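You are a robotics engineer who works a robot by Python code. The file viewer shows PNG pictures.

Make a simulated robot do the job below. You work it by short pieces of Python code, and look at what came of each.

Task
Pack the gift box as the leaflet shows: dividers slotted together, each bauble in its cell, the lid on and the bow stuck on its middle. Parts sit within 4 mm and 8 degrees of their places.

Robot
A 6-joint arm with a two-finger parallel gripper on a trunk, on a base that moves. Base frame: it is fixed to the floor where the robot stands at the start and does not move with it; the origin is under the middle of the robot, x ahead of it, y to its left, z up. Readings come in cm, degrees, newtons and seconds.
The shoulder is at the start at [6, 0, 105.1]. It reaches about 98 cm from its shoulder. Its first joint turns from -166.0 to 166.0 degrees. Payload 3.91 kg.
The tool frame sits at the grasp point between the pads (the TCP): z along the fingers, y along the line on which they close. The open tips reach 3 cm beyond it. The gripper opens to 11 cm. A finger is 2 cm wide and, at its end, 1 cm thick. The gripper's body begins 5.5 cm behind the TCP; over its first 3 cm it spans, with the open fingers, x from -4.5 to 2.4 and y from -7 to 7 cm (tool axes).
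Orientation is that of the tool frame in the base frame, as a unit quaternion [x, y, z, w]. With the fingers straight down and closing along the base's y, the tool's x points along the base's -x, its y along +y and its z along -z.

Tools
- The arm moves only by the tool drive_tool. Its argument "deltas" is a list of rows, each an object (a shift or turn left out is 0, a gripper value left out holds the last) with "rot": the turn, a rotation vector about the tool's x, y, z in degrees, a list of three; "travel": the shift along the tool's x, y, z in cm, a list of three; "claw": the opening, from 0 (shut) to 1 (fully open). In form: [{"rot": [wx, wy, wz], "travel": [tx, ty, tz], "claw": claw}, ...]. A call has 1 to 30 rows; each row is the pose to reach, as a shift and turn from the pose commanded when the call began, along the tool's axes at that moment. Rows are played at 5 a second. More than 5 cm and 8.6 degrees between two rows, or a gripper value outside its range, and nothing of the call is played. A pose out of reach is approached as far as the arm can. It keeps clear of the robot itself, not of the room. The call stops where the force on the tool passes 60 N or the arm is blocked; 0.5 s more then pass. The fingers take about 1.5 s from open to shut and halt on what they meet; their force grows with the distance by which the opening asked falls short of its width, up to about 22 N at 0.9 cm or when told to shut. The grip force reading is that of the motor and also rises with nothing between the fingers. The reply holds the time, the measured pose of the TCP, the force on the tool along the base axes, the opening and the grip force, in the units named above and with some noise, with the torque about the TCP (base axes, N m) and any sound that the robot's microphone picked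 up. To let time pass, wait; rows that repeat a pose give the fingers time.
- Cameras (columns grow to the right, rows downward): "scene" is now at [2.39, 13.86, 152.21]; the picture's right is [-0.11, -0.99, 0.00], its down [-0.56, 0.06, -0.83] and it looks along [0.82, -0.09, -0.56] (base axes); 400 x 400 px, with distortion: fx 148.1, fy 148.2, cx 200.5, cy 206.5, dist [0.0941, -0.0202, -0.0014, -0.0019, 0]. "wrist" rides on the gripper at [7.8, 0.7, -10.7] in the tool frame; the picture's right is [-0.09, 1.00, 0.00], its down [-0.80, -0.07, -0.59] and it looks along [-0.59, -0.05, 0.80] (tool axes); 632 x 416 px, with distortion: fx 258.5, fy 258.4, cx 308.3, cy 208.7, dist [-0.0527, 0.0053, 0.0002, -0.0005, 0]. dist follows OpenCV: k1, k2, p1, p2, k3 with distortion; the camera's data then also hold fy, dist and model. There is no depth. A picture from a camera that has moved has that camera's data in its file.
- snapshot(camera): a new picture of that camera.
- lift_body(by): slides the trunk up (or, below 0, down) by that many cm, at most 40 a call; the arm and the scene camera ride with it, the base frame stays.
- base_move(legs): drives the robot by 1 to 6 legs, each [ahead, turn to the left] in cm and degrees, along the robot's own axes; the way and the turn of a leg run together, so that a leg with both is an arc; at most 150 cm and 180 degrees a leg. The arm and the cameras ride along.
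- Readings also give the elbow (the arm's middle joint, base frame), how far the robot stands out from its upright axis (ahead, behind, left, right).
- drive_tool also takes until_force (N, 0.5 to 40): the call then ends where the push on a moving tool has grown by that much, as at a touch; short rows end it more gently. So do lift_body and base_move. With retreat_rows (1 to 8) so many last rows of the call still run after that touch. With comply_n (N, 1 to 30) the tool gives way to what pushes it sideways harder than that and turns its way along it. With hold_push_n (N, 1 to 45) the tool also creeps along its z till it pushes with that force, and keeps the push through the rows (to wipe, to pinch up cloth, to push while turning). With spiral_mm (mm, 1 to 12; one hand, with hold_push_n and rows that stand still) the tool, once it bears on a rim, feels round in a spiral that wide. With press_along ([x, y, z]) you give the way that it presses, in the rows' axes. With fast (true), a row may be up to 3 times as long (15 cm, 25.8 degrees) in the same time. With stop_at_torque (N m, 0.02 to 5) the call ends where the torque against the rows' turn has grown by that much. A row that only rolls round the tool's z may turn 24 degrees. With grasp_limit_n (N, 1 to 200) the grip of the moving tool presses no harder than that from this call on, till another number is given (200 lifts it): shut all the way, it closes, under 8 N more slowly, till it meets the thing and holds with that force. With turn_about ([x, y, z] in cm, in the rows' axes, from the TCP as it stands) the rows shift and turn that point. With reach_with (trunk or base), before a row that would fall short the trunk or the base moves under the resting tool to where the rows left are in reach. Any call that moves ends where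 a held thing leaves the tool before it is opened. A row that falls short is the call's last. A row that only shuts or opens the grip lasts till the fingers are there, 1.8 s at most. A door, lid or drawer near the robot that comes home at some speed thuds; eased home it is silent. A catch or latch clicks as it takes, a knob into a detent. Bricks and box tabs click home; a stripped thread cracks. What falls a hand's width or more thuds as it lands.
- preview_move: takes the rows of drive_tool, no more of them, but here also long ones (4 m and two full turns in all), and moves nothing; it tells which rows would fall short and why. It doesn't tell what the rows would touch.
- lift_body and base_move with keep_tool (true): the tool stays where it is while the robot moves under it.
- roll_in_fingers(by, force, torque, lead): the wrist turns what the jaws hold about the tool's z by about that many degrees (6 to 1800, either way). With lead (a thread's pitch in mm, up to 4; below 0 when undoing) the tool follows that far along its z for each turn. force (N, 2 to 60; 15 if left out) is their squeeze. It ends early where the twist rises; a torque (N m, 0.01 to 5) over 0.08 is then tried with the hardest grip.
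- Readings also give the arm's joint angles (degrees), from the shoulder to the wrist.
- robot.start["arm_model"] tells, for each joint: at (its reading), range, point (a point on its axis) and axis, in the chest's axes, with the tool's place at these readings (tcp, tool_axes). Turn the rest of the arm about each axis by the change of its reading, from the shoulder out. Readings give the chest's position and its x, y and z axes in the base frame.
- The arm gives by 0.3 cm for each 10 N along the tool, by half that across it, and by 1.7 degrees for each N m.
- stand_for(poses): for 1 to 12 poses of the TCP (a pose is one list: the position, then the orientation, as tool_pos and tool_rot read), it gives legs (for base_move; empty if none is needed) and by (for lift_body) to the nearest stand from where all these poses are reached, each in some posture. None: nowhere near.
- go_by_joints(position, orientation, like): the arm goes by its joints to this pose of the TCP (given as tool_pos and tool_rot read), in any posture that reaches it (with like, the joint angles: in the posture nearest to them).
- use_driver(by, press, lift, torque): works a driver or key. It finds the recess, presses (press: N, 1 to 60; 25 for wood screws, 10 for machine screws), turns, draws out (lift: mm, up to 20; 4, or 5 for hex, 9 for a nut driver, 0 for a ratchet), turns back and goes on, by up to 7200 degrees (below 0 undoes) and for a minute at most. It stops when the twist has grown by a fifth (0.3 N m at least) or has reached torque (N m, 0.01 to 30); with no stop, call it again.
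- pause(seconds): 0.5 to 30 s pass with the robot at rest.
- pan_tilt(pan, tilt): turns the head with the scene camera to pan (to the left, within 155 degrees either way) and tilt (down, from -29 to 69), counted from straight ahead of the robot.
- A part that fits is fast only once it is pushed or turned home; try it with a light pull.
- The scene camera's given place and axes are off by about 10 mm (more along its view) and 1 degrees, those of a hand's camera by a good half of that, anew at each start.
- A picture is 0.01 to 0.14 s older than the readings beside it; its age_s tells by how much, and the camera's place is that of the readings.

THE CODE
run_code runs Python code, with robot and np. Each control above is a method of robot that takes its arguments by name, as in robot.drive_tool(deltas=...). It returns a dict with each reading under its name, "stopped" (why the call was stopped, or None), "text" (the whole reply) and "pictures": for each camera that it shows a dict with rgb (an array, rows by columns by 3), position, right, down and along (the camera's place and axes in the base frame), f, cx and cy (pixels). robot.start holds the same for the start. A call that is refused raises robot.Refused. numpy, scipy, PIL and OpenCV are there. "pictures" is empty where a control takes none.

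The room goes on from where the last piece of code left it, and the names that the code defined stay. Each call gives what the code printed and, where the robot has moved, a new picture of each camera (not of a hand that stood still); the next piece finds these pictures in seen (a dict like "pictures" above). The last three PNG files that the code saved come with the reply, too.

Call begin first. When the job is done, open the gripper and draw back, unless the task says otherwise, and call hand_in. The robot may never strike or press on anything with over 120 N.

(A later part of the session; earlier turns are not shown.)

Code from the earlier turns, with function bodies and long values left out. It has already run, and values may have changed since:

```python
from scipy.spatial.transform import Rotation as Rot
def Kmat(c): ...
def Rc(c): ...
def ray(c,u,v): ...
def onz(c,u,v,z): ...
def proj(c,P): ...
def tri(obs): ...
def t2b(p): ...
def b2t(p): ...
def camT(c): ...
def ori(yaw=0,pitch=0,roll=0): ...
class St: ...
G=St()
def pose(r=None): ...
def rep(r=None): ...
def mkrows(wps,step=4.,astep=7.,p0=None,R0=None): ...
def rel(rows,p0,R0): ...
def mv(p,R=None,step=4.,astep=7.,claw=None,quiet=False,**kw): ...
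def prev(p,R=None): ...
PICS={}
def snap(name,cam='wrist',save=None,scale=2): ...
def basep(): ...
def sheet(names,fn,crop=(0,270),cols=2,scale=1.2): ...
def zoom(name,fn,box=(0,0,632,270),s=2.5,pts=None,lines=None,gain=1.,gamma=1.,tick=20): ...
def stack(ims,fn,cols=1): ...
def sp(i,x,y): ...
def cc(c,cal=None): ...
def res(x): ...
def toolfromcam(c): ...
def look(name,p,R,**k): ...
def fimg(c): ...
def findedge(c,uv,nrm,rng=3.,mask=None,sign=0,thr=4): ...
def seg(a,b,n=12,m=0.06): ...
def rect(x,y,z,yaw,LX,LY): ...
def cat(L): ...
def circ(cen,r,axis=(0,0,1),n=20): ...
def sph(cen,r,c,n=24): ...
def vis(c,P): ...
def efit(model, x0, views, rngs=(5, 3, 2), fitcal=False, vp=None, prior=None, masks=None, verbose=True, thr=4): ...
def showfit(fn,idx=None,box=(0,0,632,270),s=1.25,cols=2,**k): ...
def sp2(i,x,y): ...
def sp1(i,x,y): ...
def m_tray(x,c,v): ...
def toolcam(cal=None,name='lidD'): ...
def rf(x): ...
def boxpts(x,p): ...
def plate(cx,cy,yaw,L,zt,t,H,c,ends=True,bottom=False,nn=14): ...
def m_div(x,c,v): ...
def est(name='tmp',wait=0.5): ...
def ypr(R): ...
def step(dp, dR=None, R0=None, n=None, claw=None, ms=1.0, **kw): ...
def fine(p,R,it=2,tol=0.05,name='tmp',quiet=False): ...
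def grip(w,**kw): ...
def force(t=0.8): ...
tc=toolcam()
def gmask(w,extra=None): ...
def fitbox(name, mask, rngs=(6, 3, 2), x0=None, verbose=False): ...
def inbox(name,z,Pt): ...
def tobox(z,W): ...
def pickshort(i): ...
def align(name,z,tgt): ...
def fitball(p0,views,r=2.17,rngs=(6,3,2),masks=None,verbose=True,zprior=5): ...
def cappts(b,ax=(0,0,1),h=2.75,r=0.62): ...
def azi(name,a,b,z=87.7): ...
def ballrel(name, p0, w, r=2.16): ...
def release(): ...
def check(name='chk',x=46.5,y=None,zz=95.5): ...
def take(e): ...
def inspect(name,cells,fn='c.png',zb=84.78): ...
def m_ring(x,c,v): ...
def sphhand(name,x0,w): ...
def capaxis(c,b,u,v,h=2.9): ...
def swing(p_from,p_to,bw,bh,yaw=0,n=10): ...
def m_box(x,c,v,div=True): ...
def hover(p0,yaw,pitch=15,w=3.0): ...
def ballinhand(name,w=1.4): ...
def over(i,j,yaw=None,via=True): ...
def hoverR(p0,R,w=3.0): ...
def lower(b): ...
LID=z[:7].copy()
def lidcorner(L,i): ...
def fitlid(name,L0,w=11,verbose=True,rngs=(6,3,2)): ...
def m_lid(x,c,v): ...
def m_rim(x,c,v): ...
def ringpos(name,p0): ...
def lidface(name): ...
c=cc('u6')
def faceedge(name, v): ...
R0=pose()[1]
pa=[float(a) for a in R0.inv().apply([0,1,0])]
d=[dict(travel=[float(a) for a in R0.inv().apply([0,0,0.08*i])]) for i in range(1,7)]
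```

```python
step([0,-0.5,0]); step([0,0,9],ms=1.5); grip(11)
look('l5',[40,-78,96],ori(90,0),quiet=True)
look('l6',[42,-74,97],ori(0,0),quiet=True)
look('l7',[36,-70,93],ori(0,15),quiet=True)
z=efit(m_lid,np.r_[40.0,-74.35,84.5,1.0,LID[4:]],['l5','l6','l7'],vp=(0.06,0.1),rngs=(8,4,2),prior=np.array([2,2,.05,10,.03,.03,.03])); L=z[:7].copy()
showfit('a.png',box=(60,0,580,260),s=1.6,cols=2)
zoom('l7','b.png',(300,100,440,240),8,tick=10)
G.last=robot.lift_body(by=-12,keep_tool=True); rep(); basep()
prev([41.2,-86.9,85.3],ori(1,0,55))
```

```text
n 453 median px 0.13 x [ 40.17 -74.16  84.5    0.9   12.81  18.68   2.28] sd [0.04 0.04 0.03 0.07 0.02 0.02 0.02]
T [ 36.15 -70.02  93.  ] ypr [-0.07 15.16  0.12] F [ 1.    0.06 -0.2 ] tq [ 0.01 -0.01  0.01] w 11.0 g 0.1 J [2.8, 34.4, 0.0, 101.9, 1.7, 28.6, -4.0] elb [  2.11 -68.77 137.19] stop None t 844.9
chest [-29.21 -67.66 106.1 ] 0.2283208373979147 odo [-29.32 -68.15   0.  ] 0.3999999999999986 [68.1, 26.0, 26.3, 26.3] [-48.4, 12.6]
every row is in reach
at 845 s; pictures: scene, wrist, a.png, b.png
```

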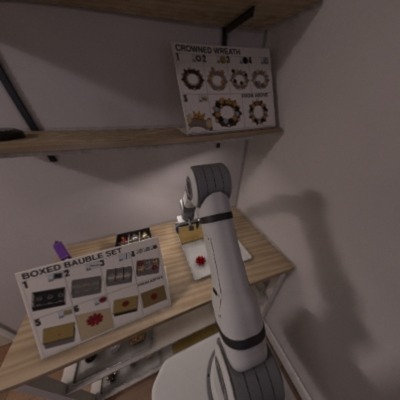

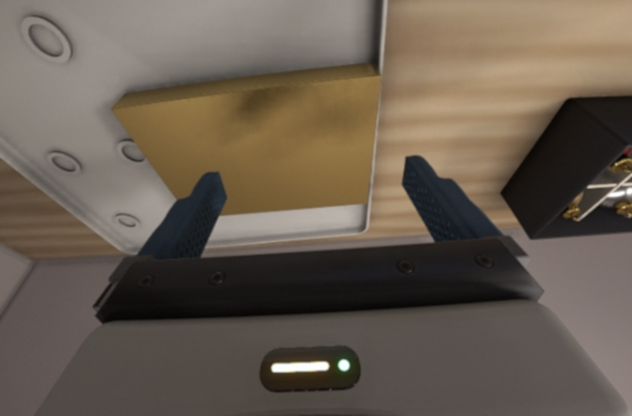

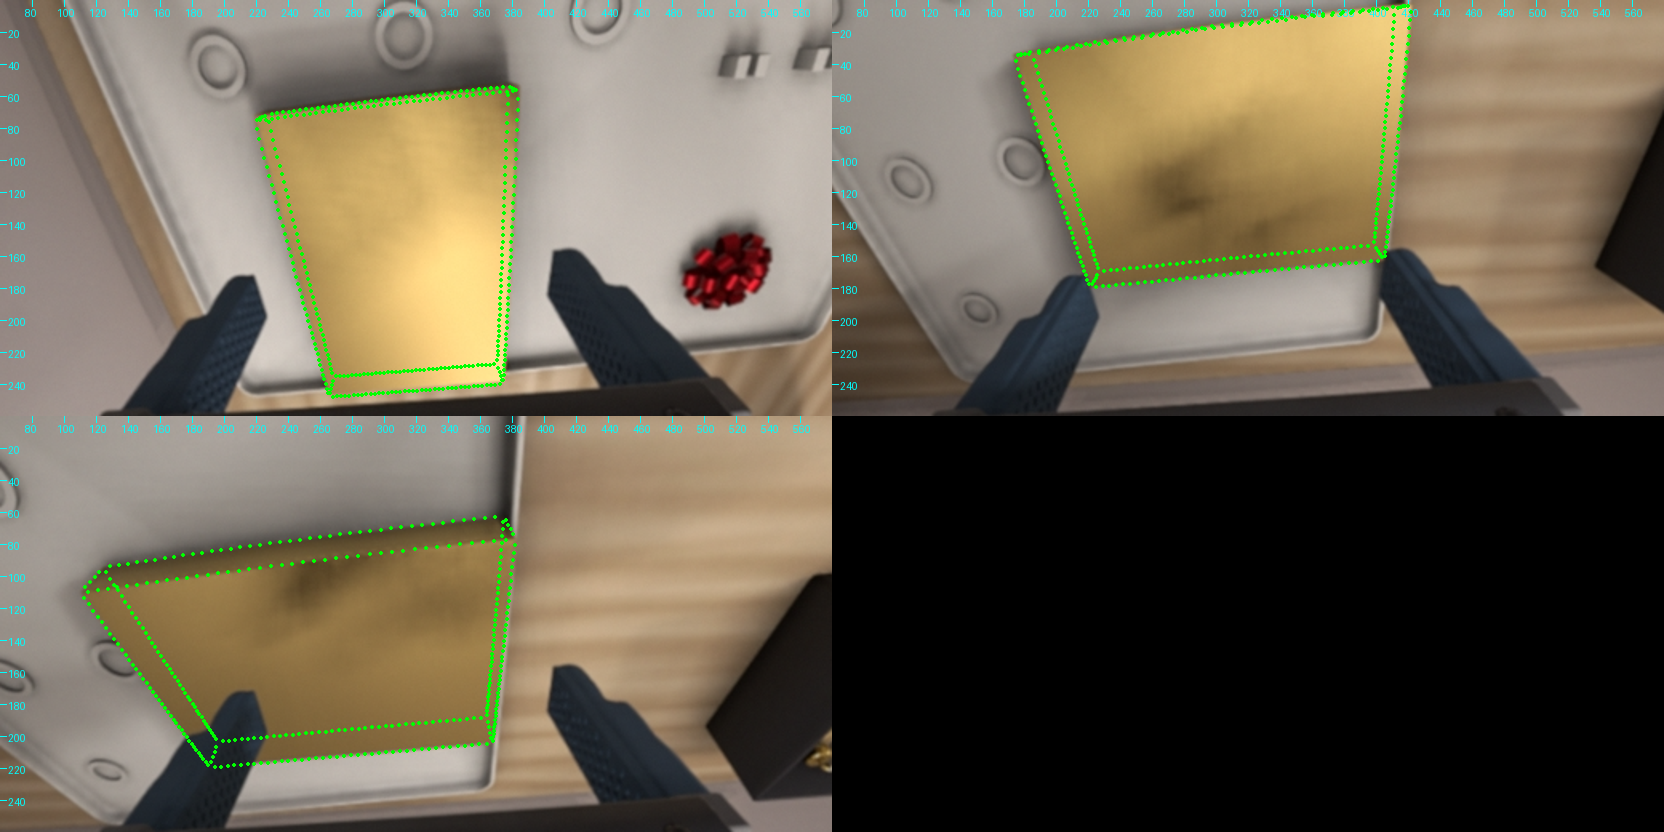

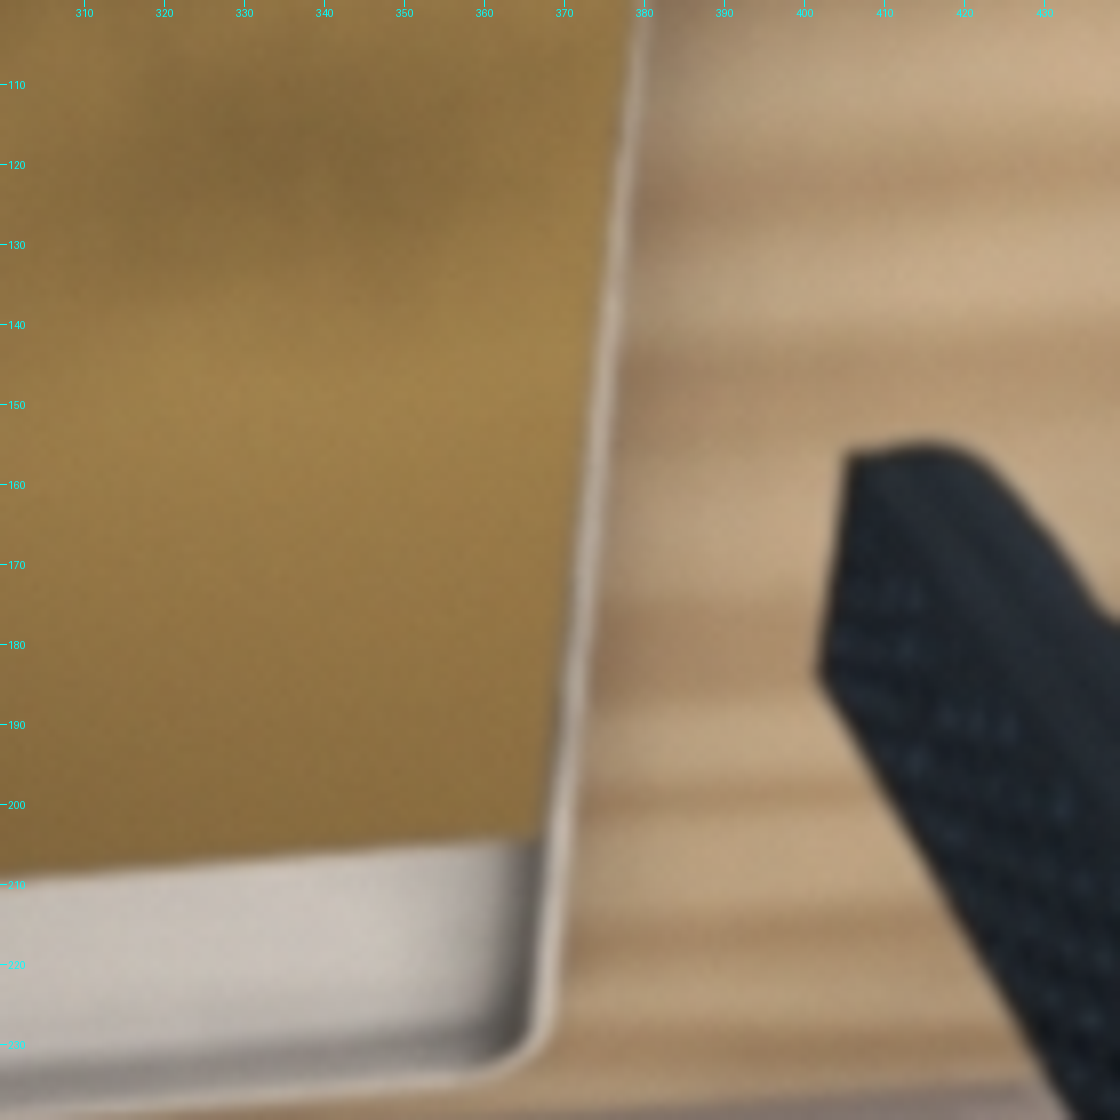

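```python
YW=0.9; U=Rot.from_euler('z',YW,degrees=True).apply([0,1,0]); XX=Rot.from_euler('z',YW,degrees=True).apply([1,0,0]); UP=np.array([0,0,1.])
def Rb(beta,yaw=None): return ori(YW if yaw is None else yaw,0,90-beta)
F0=np.array([L[0],L[1],82.25])-U*L[5]/2+XX*1.2   # foot of the near face under the fingers
print(F0)
grip(0,grasp_limit_n=8)
R=Rb(35); tg=F0-0.5*U+2.0*UP-R.apply([0,1,3])
mv([40,-84,97],ori(0,0),quiet=True); mv(tg+[0,0,8],R,astep=5); mv(tg+[0,0,2.5],R); q,S=fine(tg+[0,0,2.0],R,name='t0')
G.last=robot.pan_tilt(pan=-22,tilt=38); snap('sc','scene')
zoom('t0','a.png',(60,0,580,260),2.5); zoom('sc','b.png',(150,170,300,300),8)
```

```text
[ 41.52 -83.48  82.25]
T [ 41.38 -86.86  93.08] ypr [ 0.83  0.37 55.  ] F [-0.97  0.16  0.7 ] tq [-0.    0.01 -0.03] w 0.02 g 4.5 J [29.3, 69.9, 0.0, 43.7, 46.0, 98.1, -37.0] elb [ 10.72 -86.56 116.46] stop None t 854.7
   > joints allow a turn about the tool's z of: [200.0, -130.0]
T [ 41.91 -87.05  87.61] ypr [ 0.9  -0.01 55.01] F [0.58 0.33 0.3 ] tq [-0.    0.01  0.01] w 0.02 g 4.5 J [29.3, 76.0, 0.0, 39.8, 45.8, 96.8, -38.2] elb [ 11.59 -87.07 112.09] stop None t 855.6
   > joints allow a turn about the tool's z of: [210.0, -130.0]
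fine err [-0.05 -0.06 -0.05] [-0.11 -0.   -0.41]
at 859 s; pictures: scene, wrist, a.png, b.png
```

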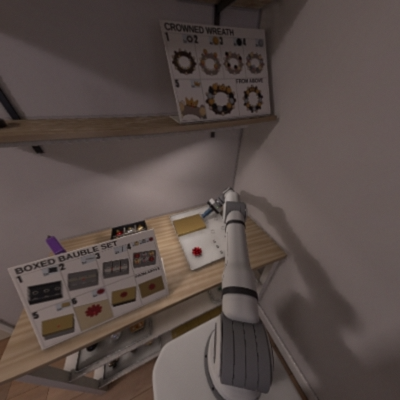

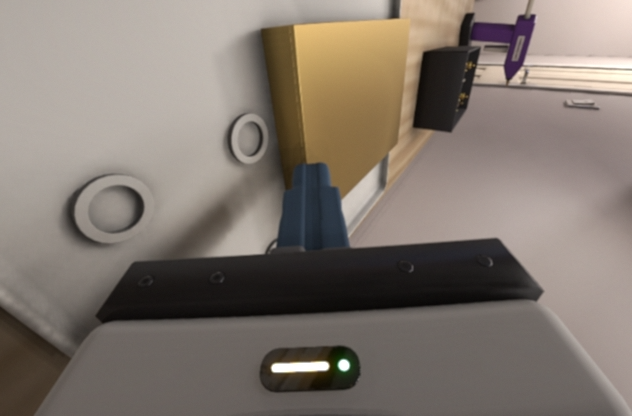

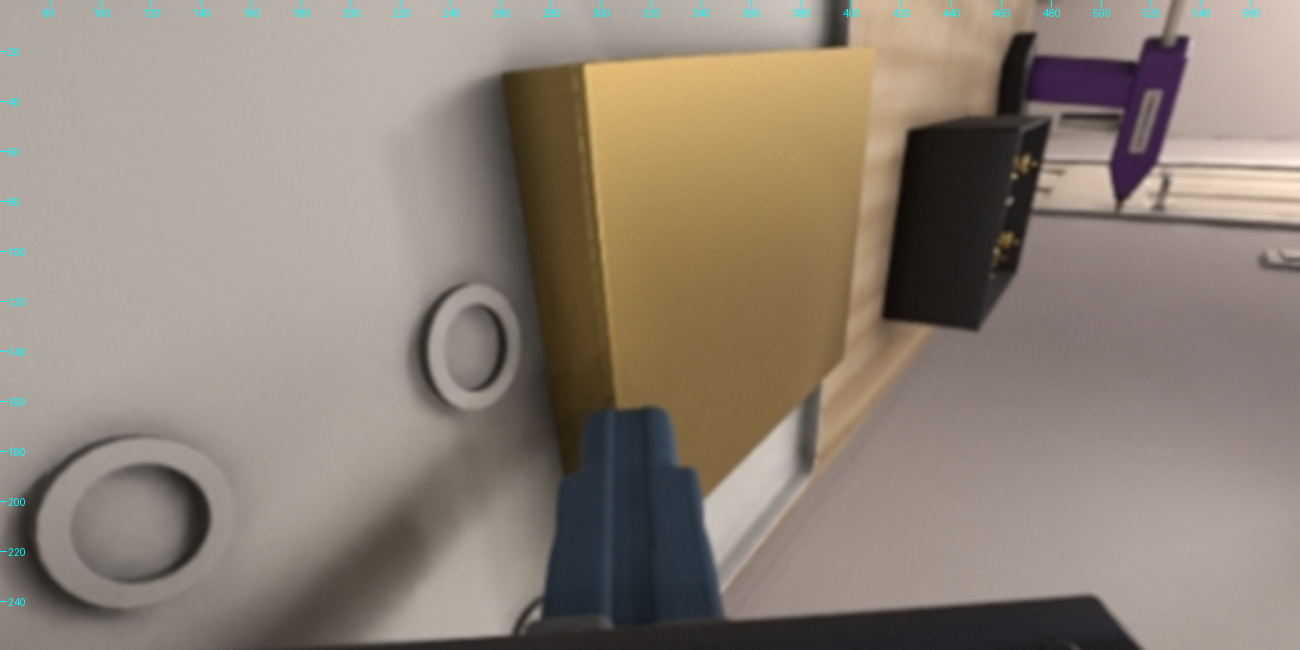

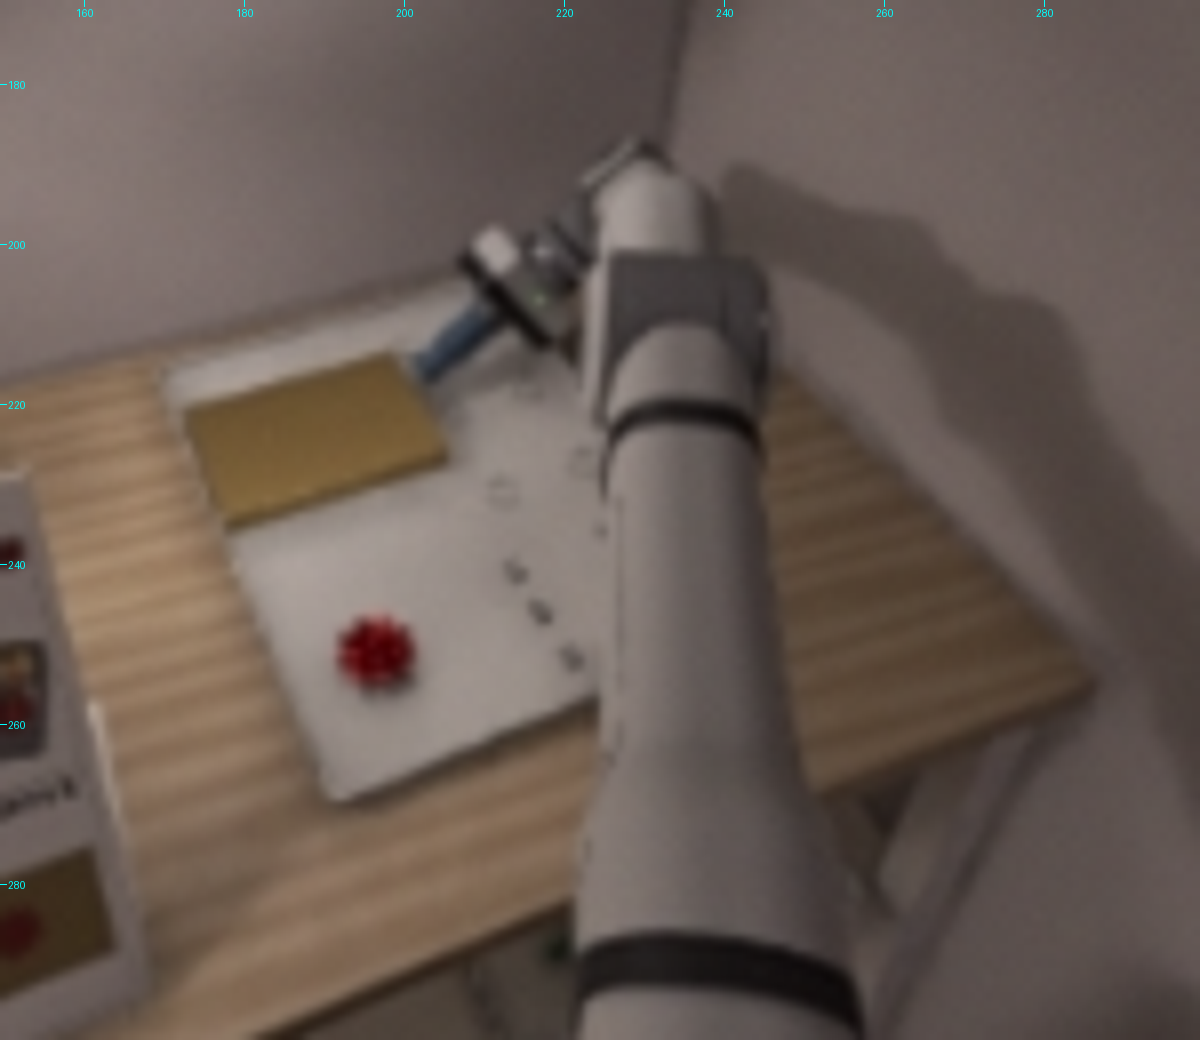

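```python
def tipinfo(name='tmp',w=0,wait=0.5):
    q,S=est(name,wait); f=lambda y: q+S.apply([0,y,3])-F0
    o={k:np.array([f(y)@U,f(y)[2]]) for k,y in dict(Ao=1+w/2,Ai=w/2,Bi=-w/2,Bo=-1-w/2).items()}
    print(o,'x',(q-F0)@XX,'beta',90-ypr(S)[2]); return q,S
step([0,0,-1.8],ms=0.3,until_force=2); step([0,0,-1.0],ms=0.06,until_force=2); rep(); print(force()); tipinfo('t1')
zoom('t1','a.png',(200,60,420,260),5,tick=10,gamma=.7)
```

```text
T [ 41.58 -86.93  84.86] ypr [ 1.31 -0.   55.17] F [-0.94  0.03  1.  ] tq [0.05 0.   0.01] w 0.02 g 4.8 J [29.1, 78.8, 0.0, 38.4, 45.5, 96.1, -39.4] elb [ 11.88 -87.3  110.  ] stop stopped in row 13: the force on the tool changed by as much as was asked; the commanded pose now lies on the row's line, as far along as the tool got t 863.9
   > joints allow a turn about the tool's z of: [210.0, -130.0]
   > stopped in row 13: the force on the tool changed by as much as was asked; the commanded pose now lies on the row's line, as far along as the tool got
[-0.26  0.12  1.31]
{'Ao': array([-0.41,  1.73]), 'Ai': array([-0.98,  0.91]), 'Bi': array([-0.98,  0.91]), 'Bo': array([-1.56,  0.09])} x 0.011315761154533421 beta 34.924261941772315
at 865 s; pictures: scene, wrist, a.png
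```

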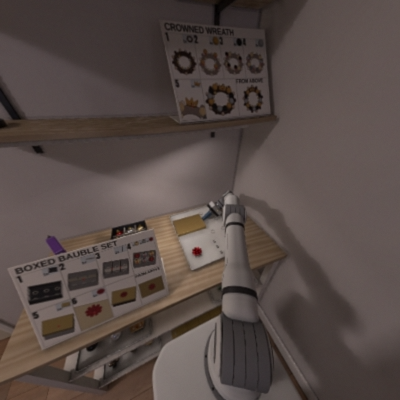

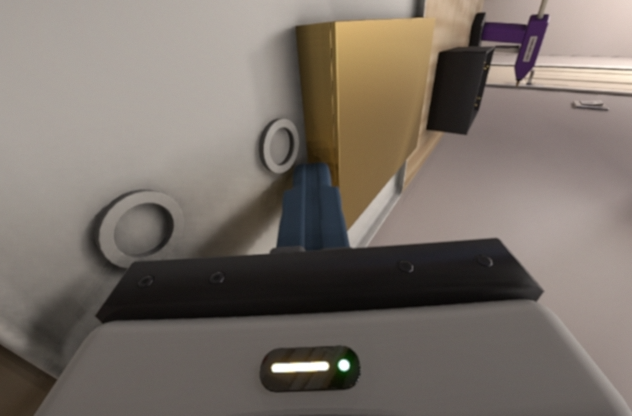

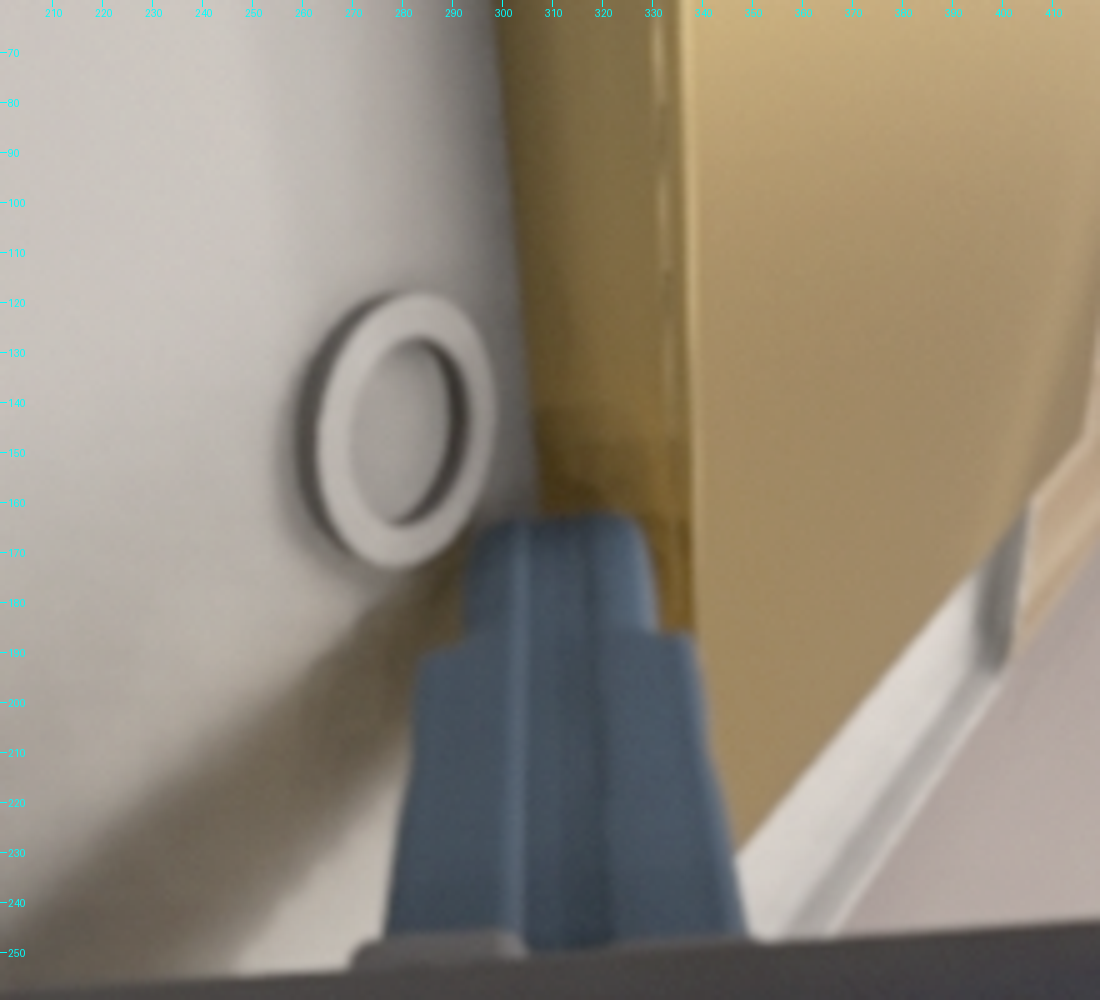

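```python
step([0,0,0.2]); step(U*0.8,ms=0.06,until_force=2.5); rep(); q,S=tipinfo('t2'); print(force())
Ao=q+S.apply([0,1,3])-F0; C0=np.array([Ao@U,Ao[2]]); P0=np.array([C0[0]+18.68,1.05]); XOFF=Ao@XX
def rot2(th,v):
    c,s=np.cos(np.radians(th)),np.sin(np.radians(th)); return np.array([c*v[0]+s*v[1],-s*v[0]+c*v[1]])
def toolpose(th,beta,delta,w=0.):
    rel_=beta-th; y=(1 if rel_>=0 else 0); Cc=C0-[0,1-y]
    C=P0+[delta,0]+rot2(th,Cc-P0); R=Rb(beta)
    return F0+XOFF*XX+C[0]*U+C[1]*UP-R.apply([0,y+w/2,3]),R
def play(states,start,**kw):
    p0,R0=toolpose(*start); rows=rel([toolpose(*s) for s in states],p0,R0)
    G.last=robot.drive_tool(deltas=rows,**kw); G.state=states[-1]; rep()
def dl(th0,th1,rate): return rate*18.7*np.radians(th1-th0)/np.cos(np.radians((th0+th1)/2))
st=[(0,35,0.14,0),(0,35,0.18,0)]+[(t,35,0.18+dl(0,t,0.12),0) for t in np.arange(1,9.1,1)]
play(st,(0,35,0,0)); snap('t3'); 
zoom('t3','a.png',(60,0,580,260),2.5)
```

```text
T [ 41.82 -86.64  85.11] ypr [ 1.33 -0.03 55.07] F [ 0.22 -0.03  0.7 ] tq [-0.    0.01  0.  ] w 0.02 g 4.7 J [29.0, 78.4, 0.0, 38.9, 45.5, 95.9, -39.3] elb [ 11.9  -86.63 110.4 ] stop stopped in row 7: the force on the tool changed by as much as was asked; the commanded pose now lies on the row's line, as far along as the tool got t 867.6
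   > joints allow a turn about the tool's z of: [210.0, -130.0]
   > stopped in row 7: the force on the tool changed by as much as was asked; the commanded pose now lies on the row's line, as far along as the tool got
{'Ao': array([-0.08,  1.92]), 'Ai': array([-0.65,  1.1 ]), 'Bi': array([-0.65,  1.1 ]), 'Bo': array([-1.22,  0.28])} x 0.15165233718154178 beta 34.875902959917596
[ 0.92 -1.16  0.48]
T [ 41.73 -86.02  88.08] ypr [ 1.33 -0.03 55.07] F [ 0.28 -4.27  0.2 ] tq [ 0.   -0.01  0.  ] w 0.02 g 4.4 J [28.5, 74.2, 0.0, 43.0, 45.7, 95.7, -39.0] elb [ 11.43 -86.53 113.48] stop None t 871.4
   > joints allow a turn about the tool's z of: [210.0, -130.0]
at 871 s; pictures: scene, wrist, a.png
```

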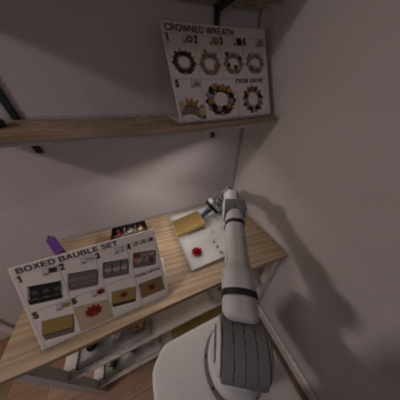

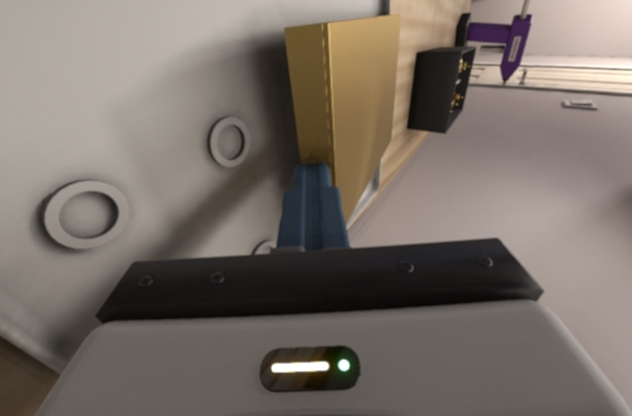

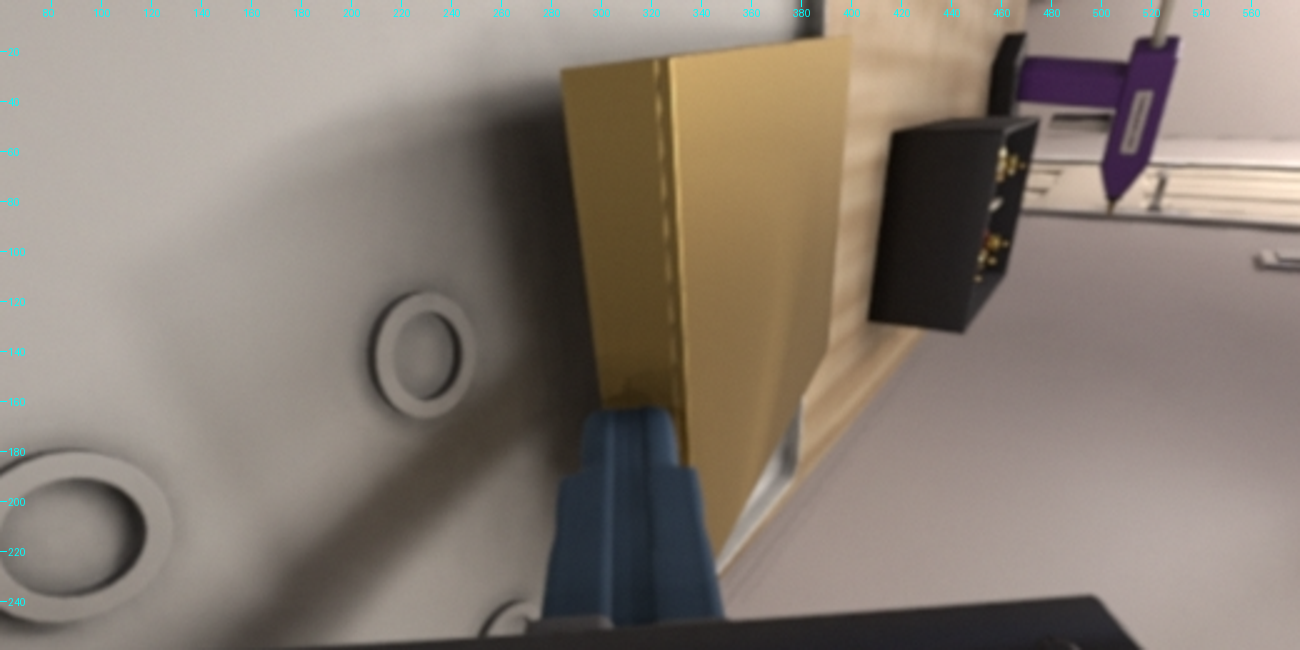

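```python
s0=G.state
st=[(9,35,s0[2]+0.04,0)]+[(t,35,s0[2]+0.04+dl(9,t,0.10),0) for t in np.arange(10,29.1,1)]
play(st,s0); snap('t4')
zoom('t4','a.png',(60,0,580,260),2.5)
```

```text
T [ 41.62 -82.81  94.22] ypr [ 1.33 -0.03 55.07] F [ 1.31 -5.43  2.4 ] tq [-0.01  0.04 -0.01] w 0.02 g 4.1 J [26.3, 65.4, 0.0, 51.5, 46.9, 94.5, -37.4] elb [ 10.82 -84.28 119.5 ] stop None t 876.0
   > joints allow a turn about the tool's z of: [210.0, -130.0]
at 876 s; pictures: scene, wrist, a.png
```

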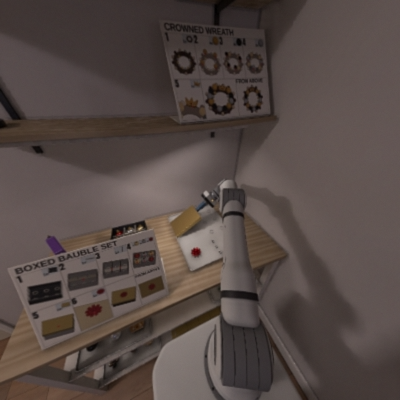

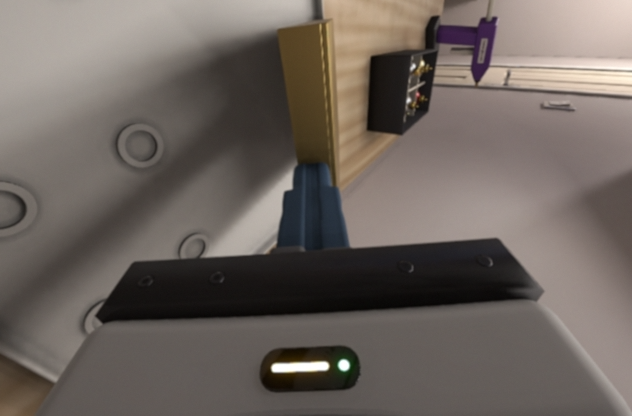

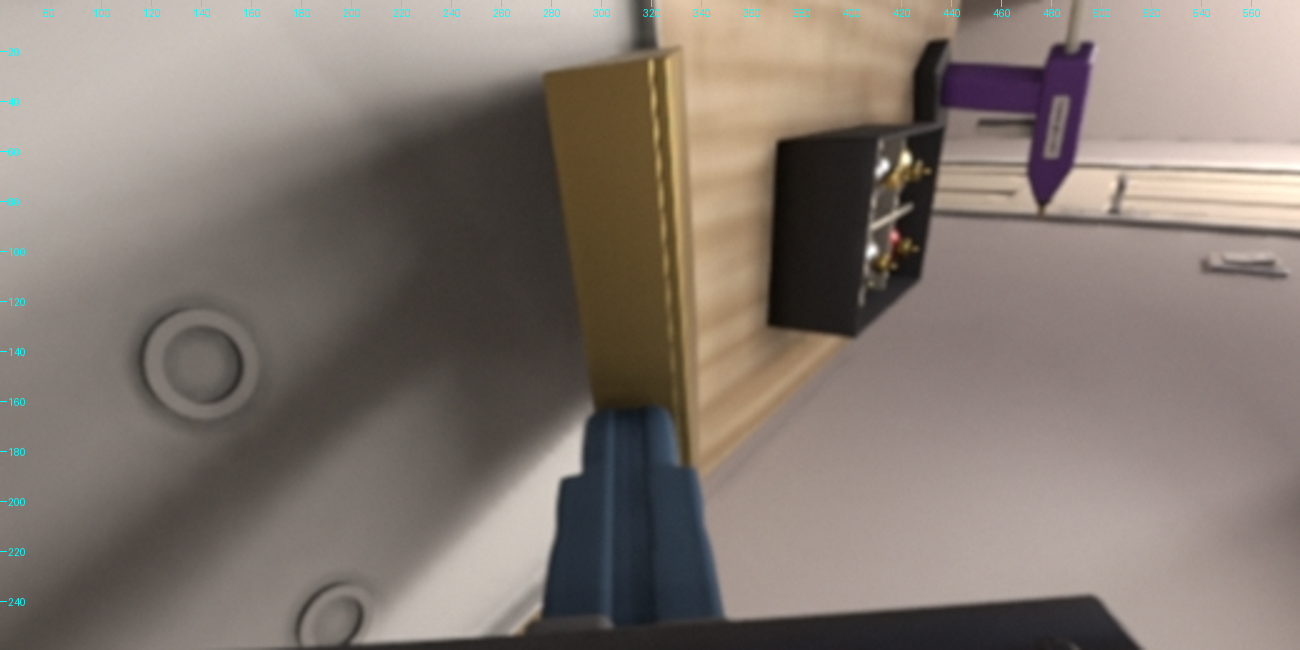

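```python
print(YW,U,XX,UP,F0,C0,P0,XOFF,G.state)
print(force(0.6))
```

```text
0.9 [-0.02  1.    0.  ] [1.   0.02 0.  ] [0. 0. 1.] [ 41.52 -83.48  82.25] [-0.08  1.92] [18.6   1.05] 0.12817690076080074 (np.float64(29.0), 35, np.float64(1.263941875392121), 0)
[ 0.53 -4.68  2.42]
at 877 s; pictures: scene, wrist
```

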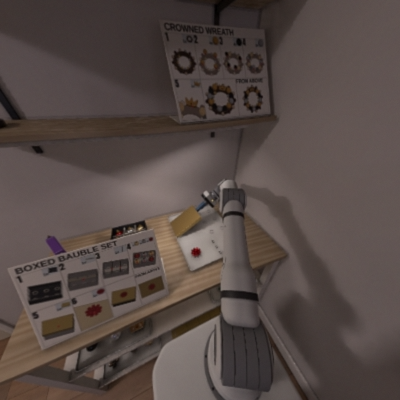

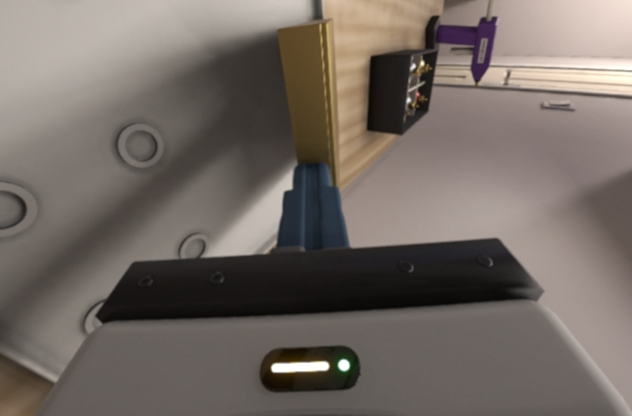

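```python
G.last=robot.drive_tool(deltas=[dict(claw=w/11) for w in (0.6,1.2,1.8,2.4,3.0)]); rep()
print(force(0.6))
q,S=tipinfo('o1',3.0)
zoom('o1','a.png',box=(180,0,460,280),s=3.5)
snap('s1','scene'); zoom('s1','b.png',box=(150,170,270,290),s=7)
```

```text
T [ 41.54 -82.76  94.21] ypr [ 1.39 -0.08 55.25] F [ 1.   -2.11  1.4 ] tq [0.07 0.   0.02] w 2.98 g 0.0 J [26.4, 65.5, 0.0, 51.4, 46.9, 94.8, -37.4] elb [ 11.02 -84.39 119.21] stop None t 878.9
   > mean force: [0.71, -1.24, 0.64]
   > joints allow a turn about the tool's z of: [210.0, -130.0]
[ 0.61 -2.66  1.44]
{'Ao': array([ 4.58, 12.3 ]), 'Ai': array([ 4.01, 11.48]), 'Bi': array([2.3 , 9.02]), 'Bo': array([1.73, 8.19])} x 0.011400671793080587 beta 34.742743356351546
at 880 s; pictures: scene, wrist, a.png, b.png
```

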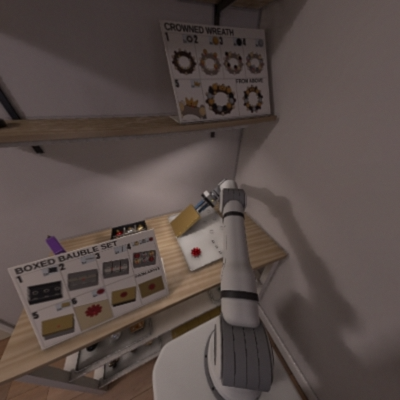

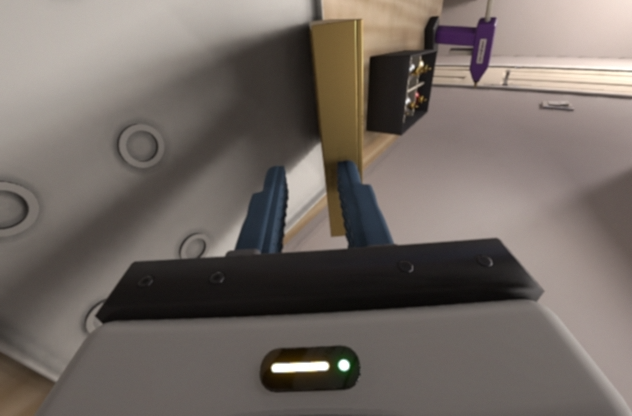

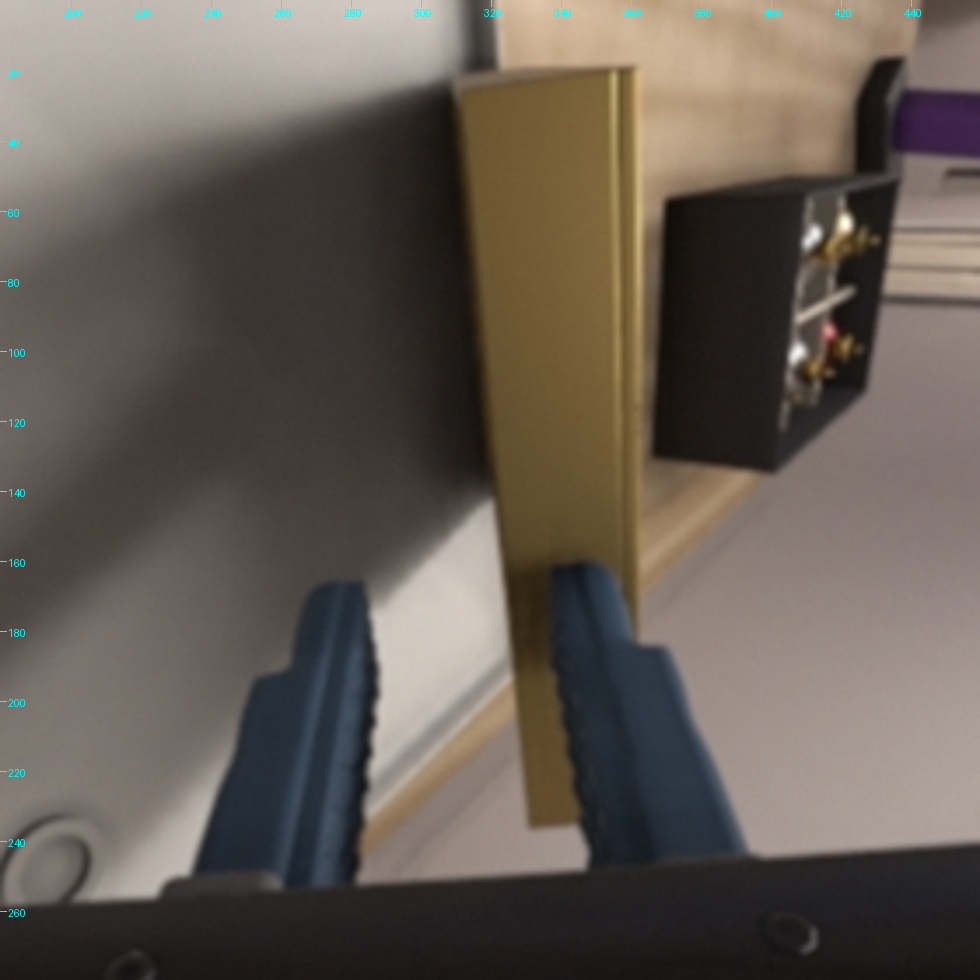

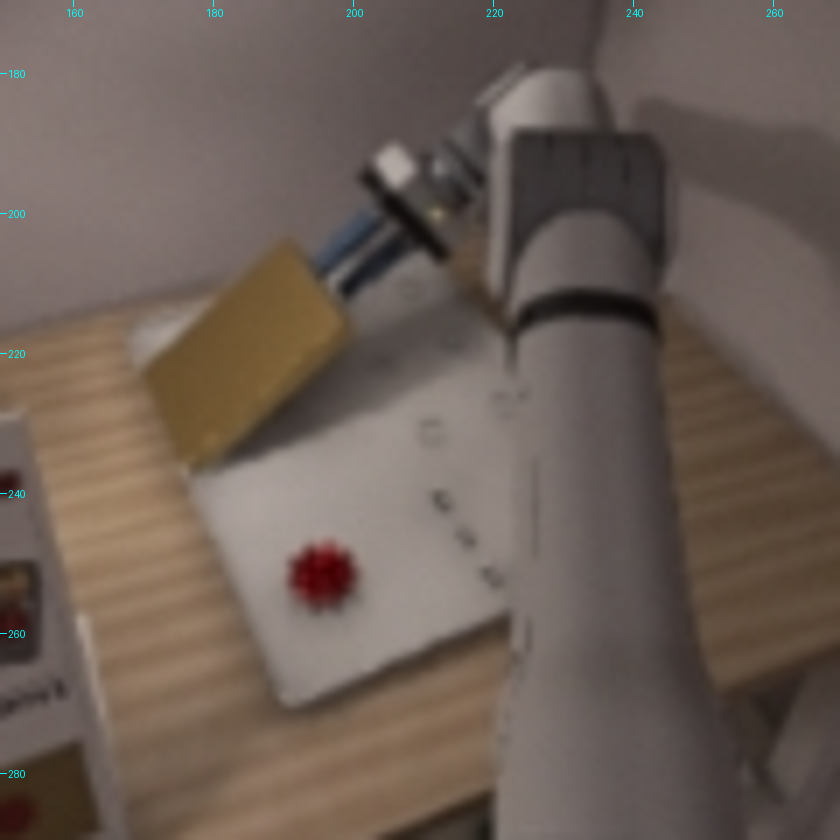

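```python
d0=G.state[2]
start=(33.6,35,d0,3.0)
p0,R0=toolpose(*start); print(p0,pose()[0])
for th,be in [(40,12),(43,18),(38,8)]:
    p,R=toolpose(th,be,d0+dl(33.6,th,0.08),3.0); print(th,be,p); prev(p,R)
print(LID, L)
```

```text
[ 41.63 -82.58  94.04] [ 41.54 -82.75  94.2 ]
40 12 [ 41.61 -81.05  94.37]
every row is in reach
43 18 [ 41.6  -80.37  95.45]
every row is in reach
38 8 [ 41.61 -81.45  93.63]
every row is in reach
[ 39.84 -82.6   84.47   1.47  12.84  18.72   2.25] [ 40.17 -74.16  84.5    0.9   12.81  18.68   2.28]
at 880 s; pictures: scene, wrist
```

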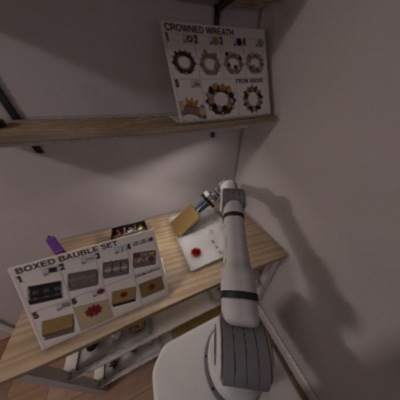

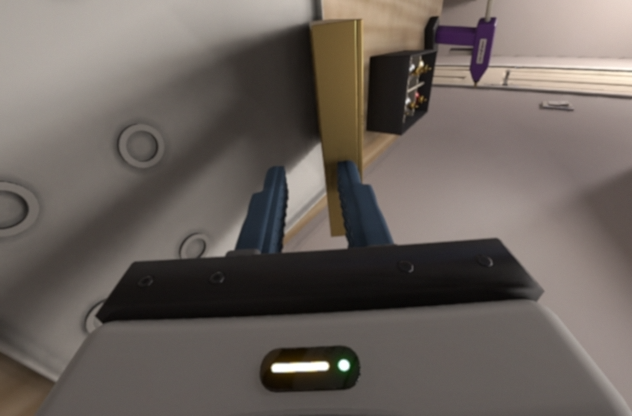

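```python
def lin(a,b,n): return [tuple(np.array(a)+(np.array(b)-np.array(a))*i/n) for i in range(1,n+1)]
s1=(34.5,33,d0+0.10,3.0); s2=(37,24,d0+0.25,3.0)
play(lin(start,s1,2)+lin(s1,s2,7),start)
print(force(0.5))
snap('o2'); zoom('o2','a.png',box=(180,0,460,280),s=3.5)
```

```text
T [ 41.61 -81.97  94.55] ypr [ 1.25 -0.02 65.95] F [ 1.37 -6.07  3.3 ] tq [ 0.09  0.05 -0.01] w 3.02 g 0.7 J [27.1, 69.0, 0.0, 48.9, 55.1, 101.0, -37.5] elb [ 11.45 -85.14 116.61] stop None t 882.0
   > joints allow a turn about the tool's z of: [210.0, -130.0]
[ 1.64 -4.78  3.52]
at 883 s; pictures: scene, wrist, a.png
```

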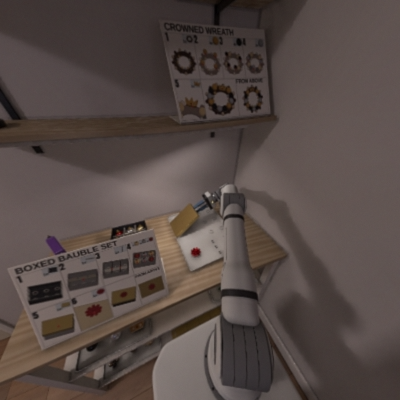

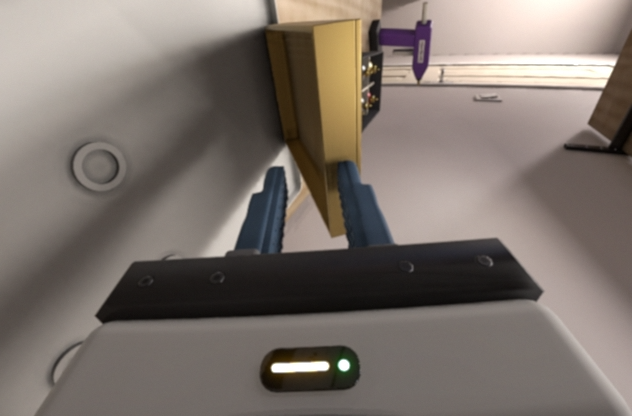

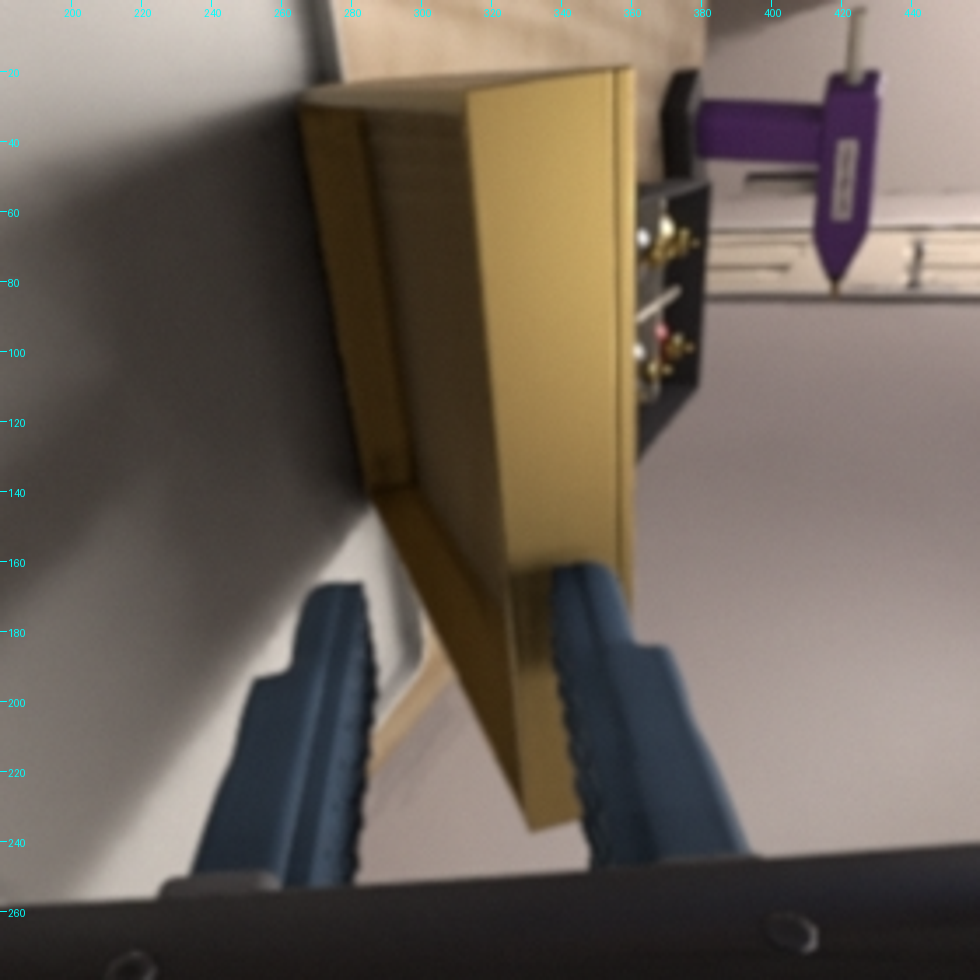

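```python
s3=(40,12,d0+0.36,3.0)
play(lin(s2,s3,8),s2)
print(force(0.5))
q,S=tipinfo('o3',3.0); zoom('o3','a.png',box=(180,0,460,280),s=3.5)
```

```text
T [ 41.71 -81.17  94.59] ypr [ 1.49  0.18 78.2 ] F [-0.71 -5.77  4.6 ] tq [0.18 0.02 0.11] w 3.06 g 1.4 J [27.4, 73.6, 0.0, 46.1, 64.5, 107.8, -37.0] elb [ 11.71 -85.56 113.84] stop None t 884.4
   > joints allow a turn about the tool's z of: [210.0, -130.0]
[-0.37 -5.74  4.27]
{'Ao': array([ 5.76, 14.12]), 'Ai': array([ 5.56, 13.14]), 'Bi': array([ 4.95, 10.2 ]), 'Bo': array([4.75, 9.22])} x 0.09454798797411992 beta 11.736622593897323
at 885 s; pictures: scene, wrist, a.png
```

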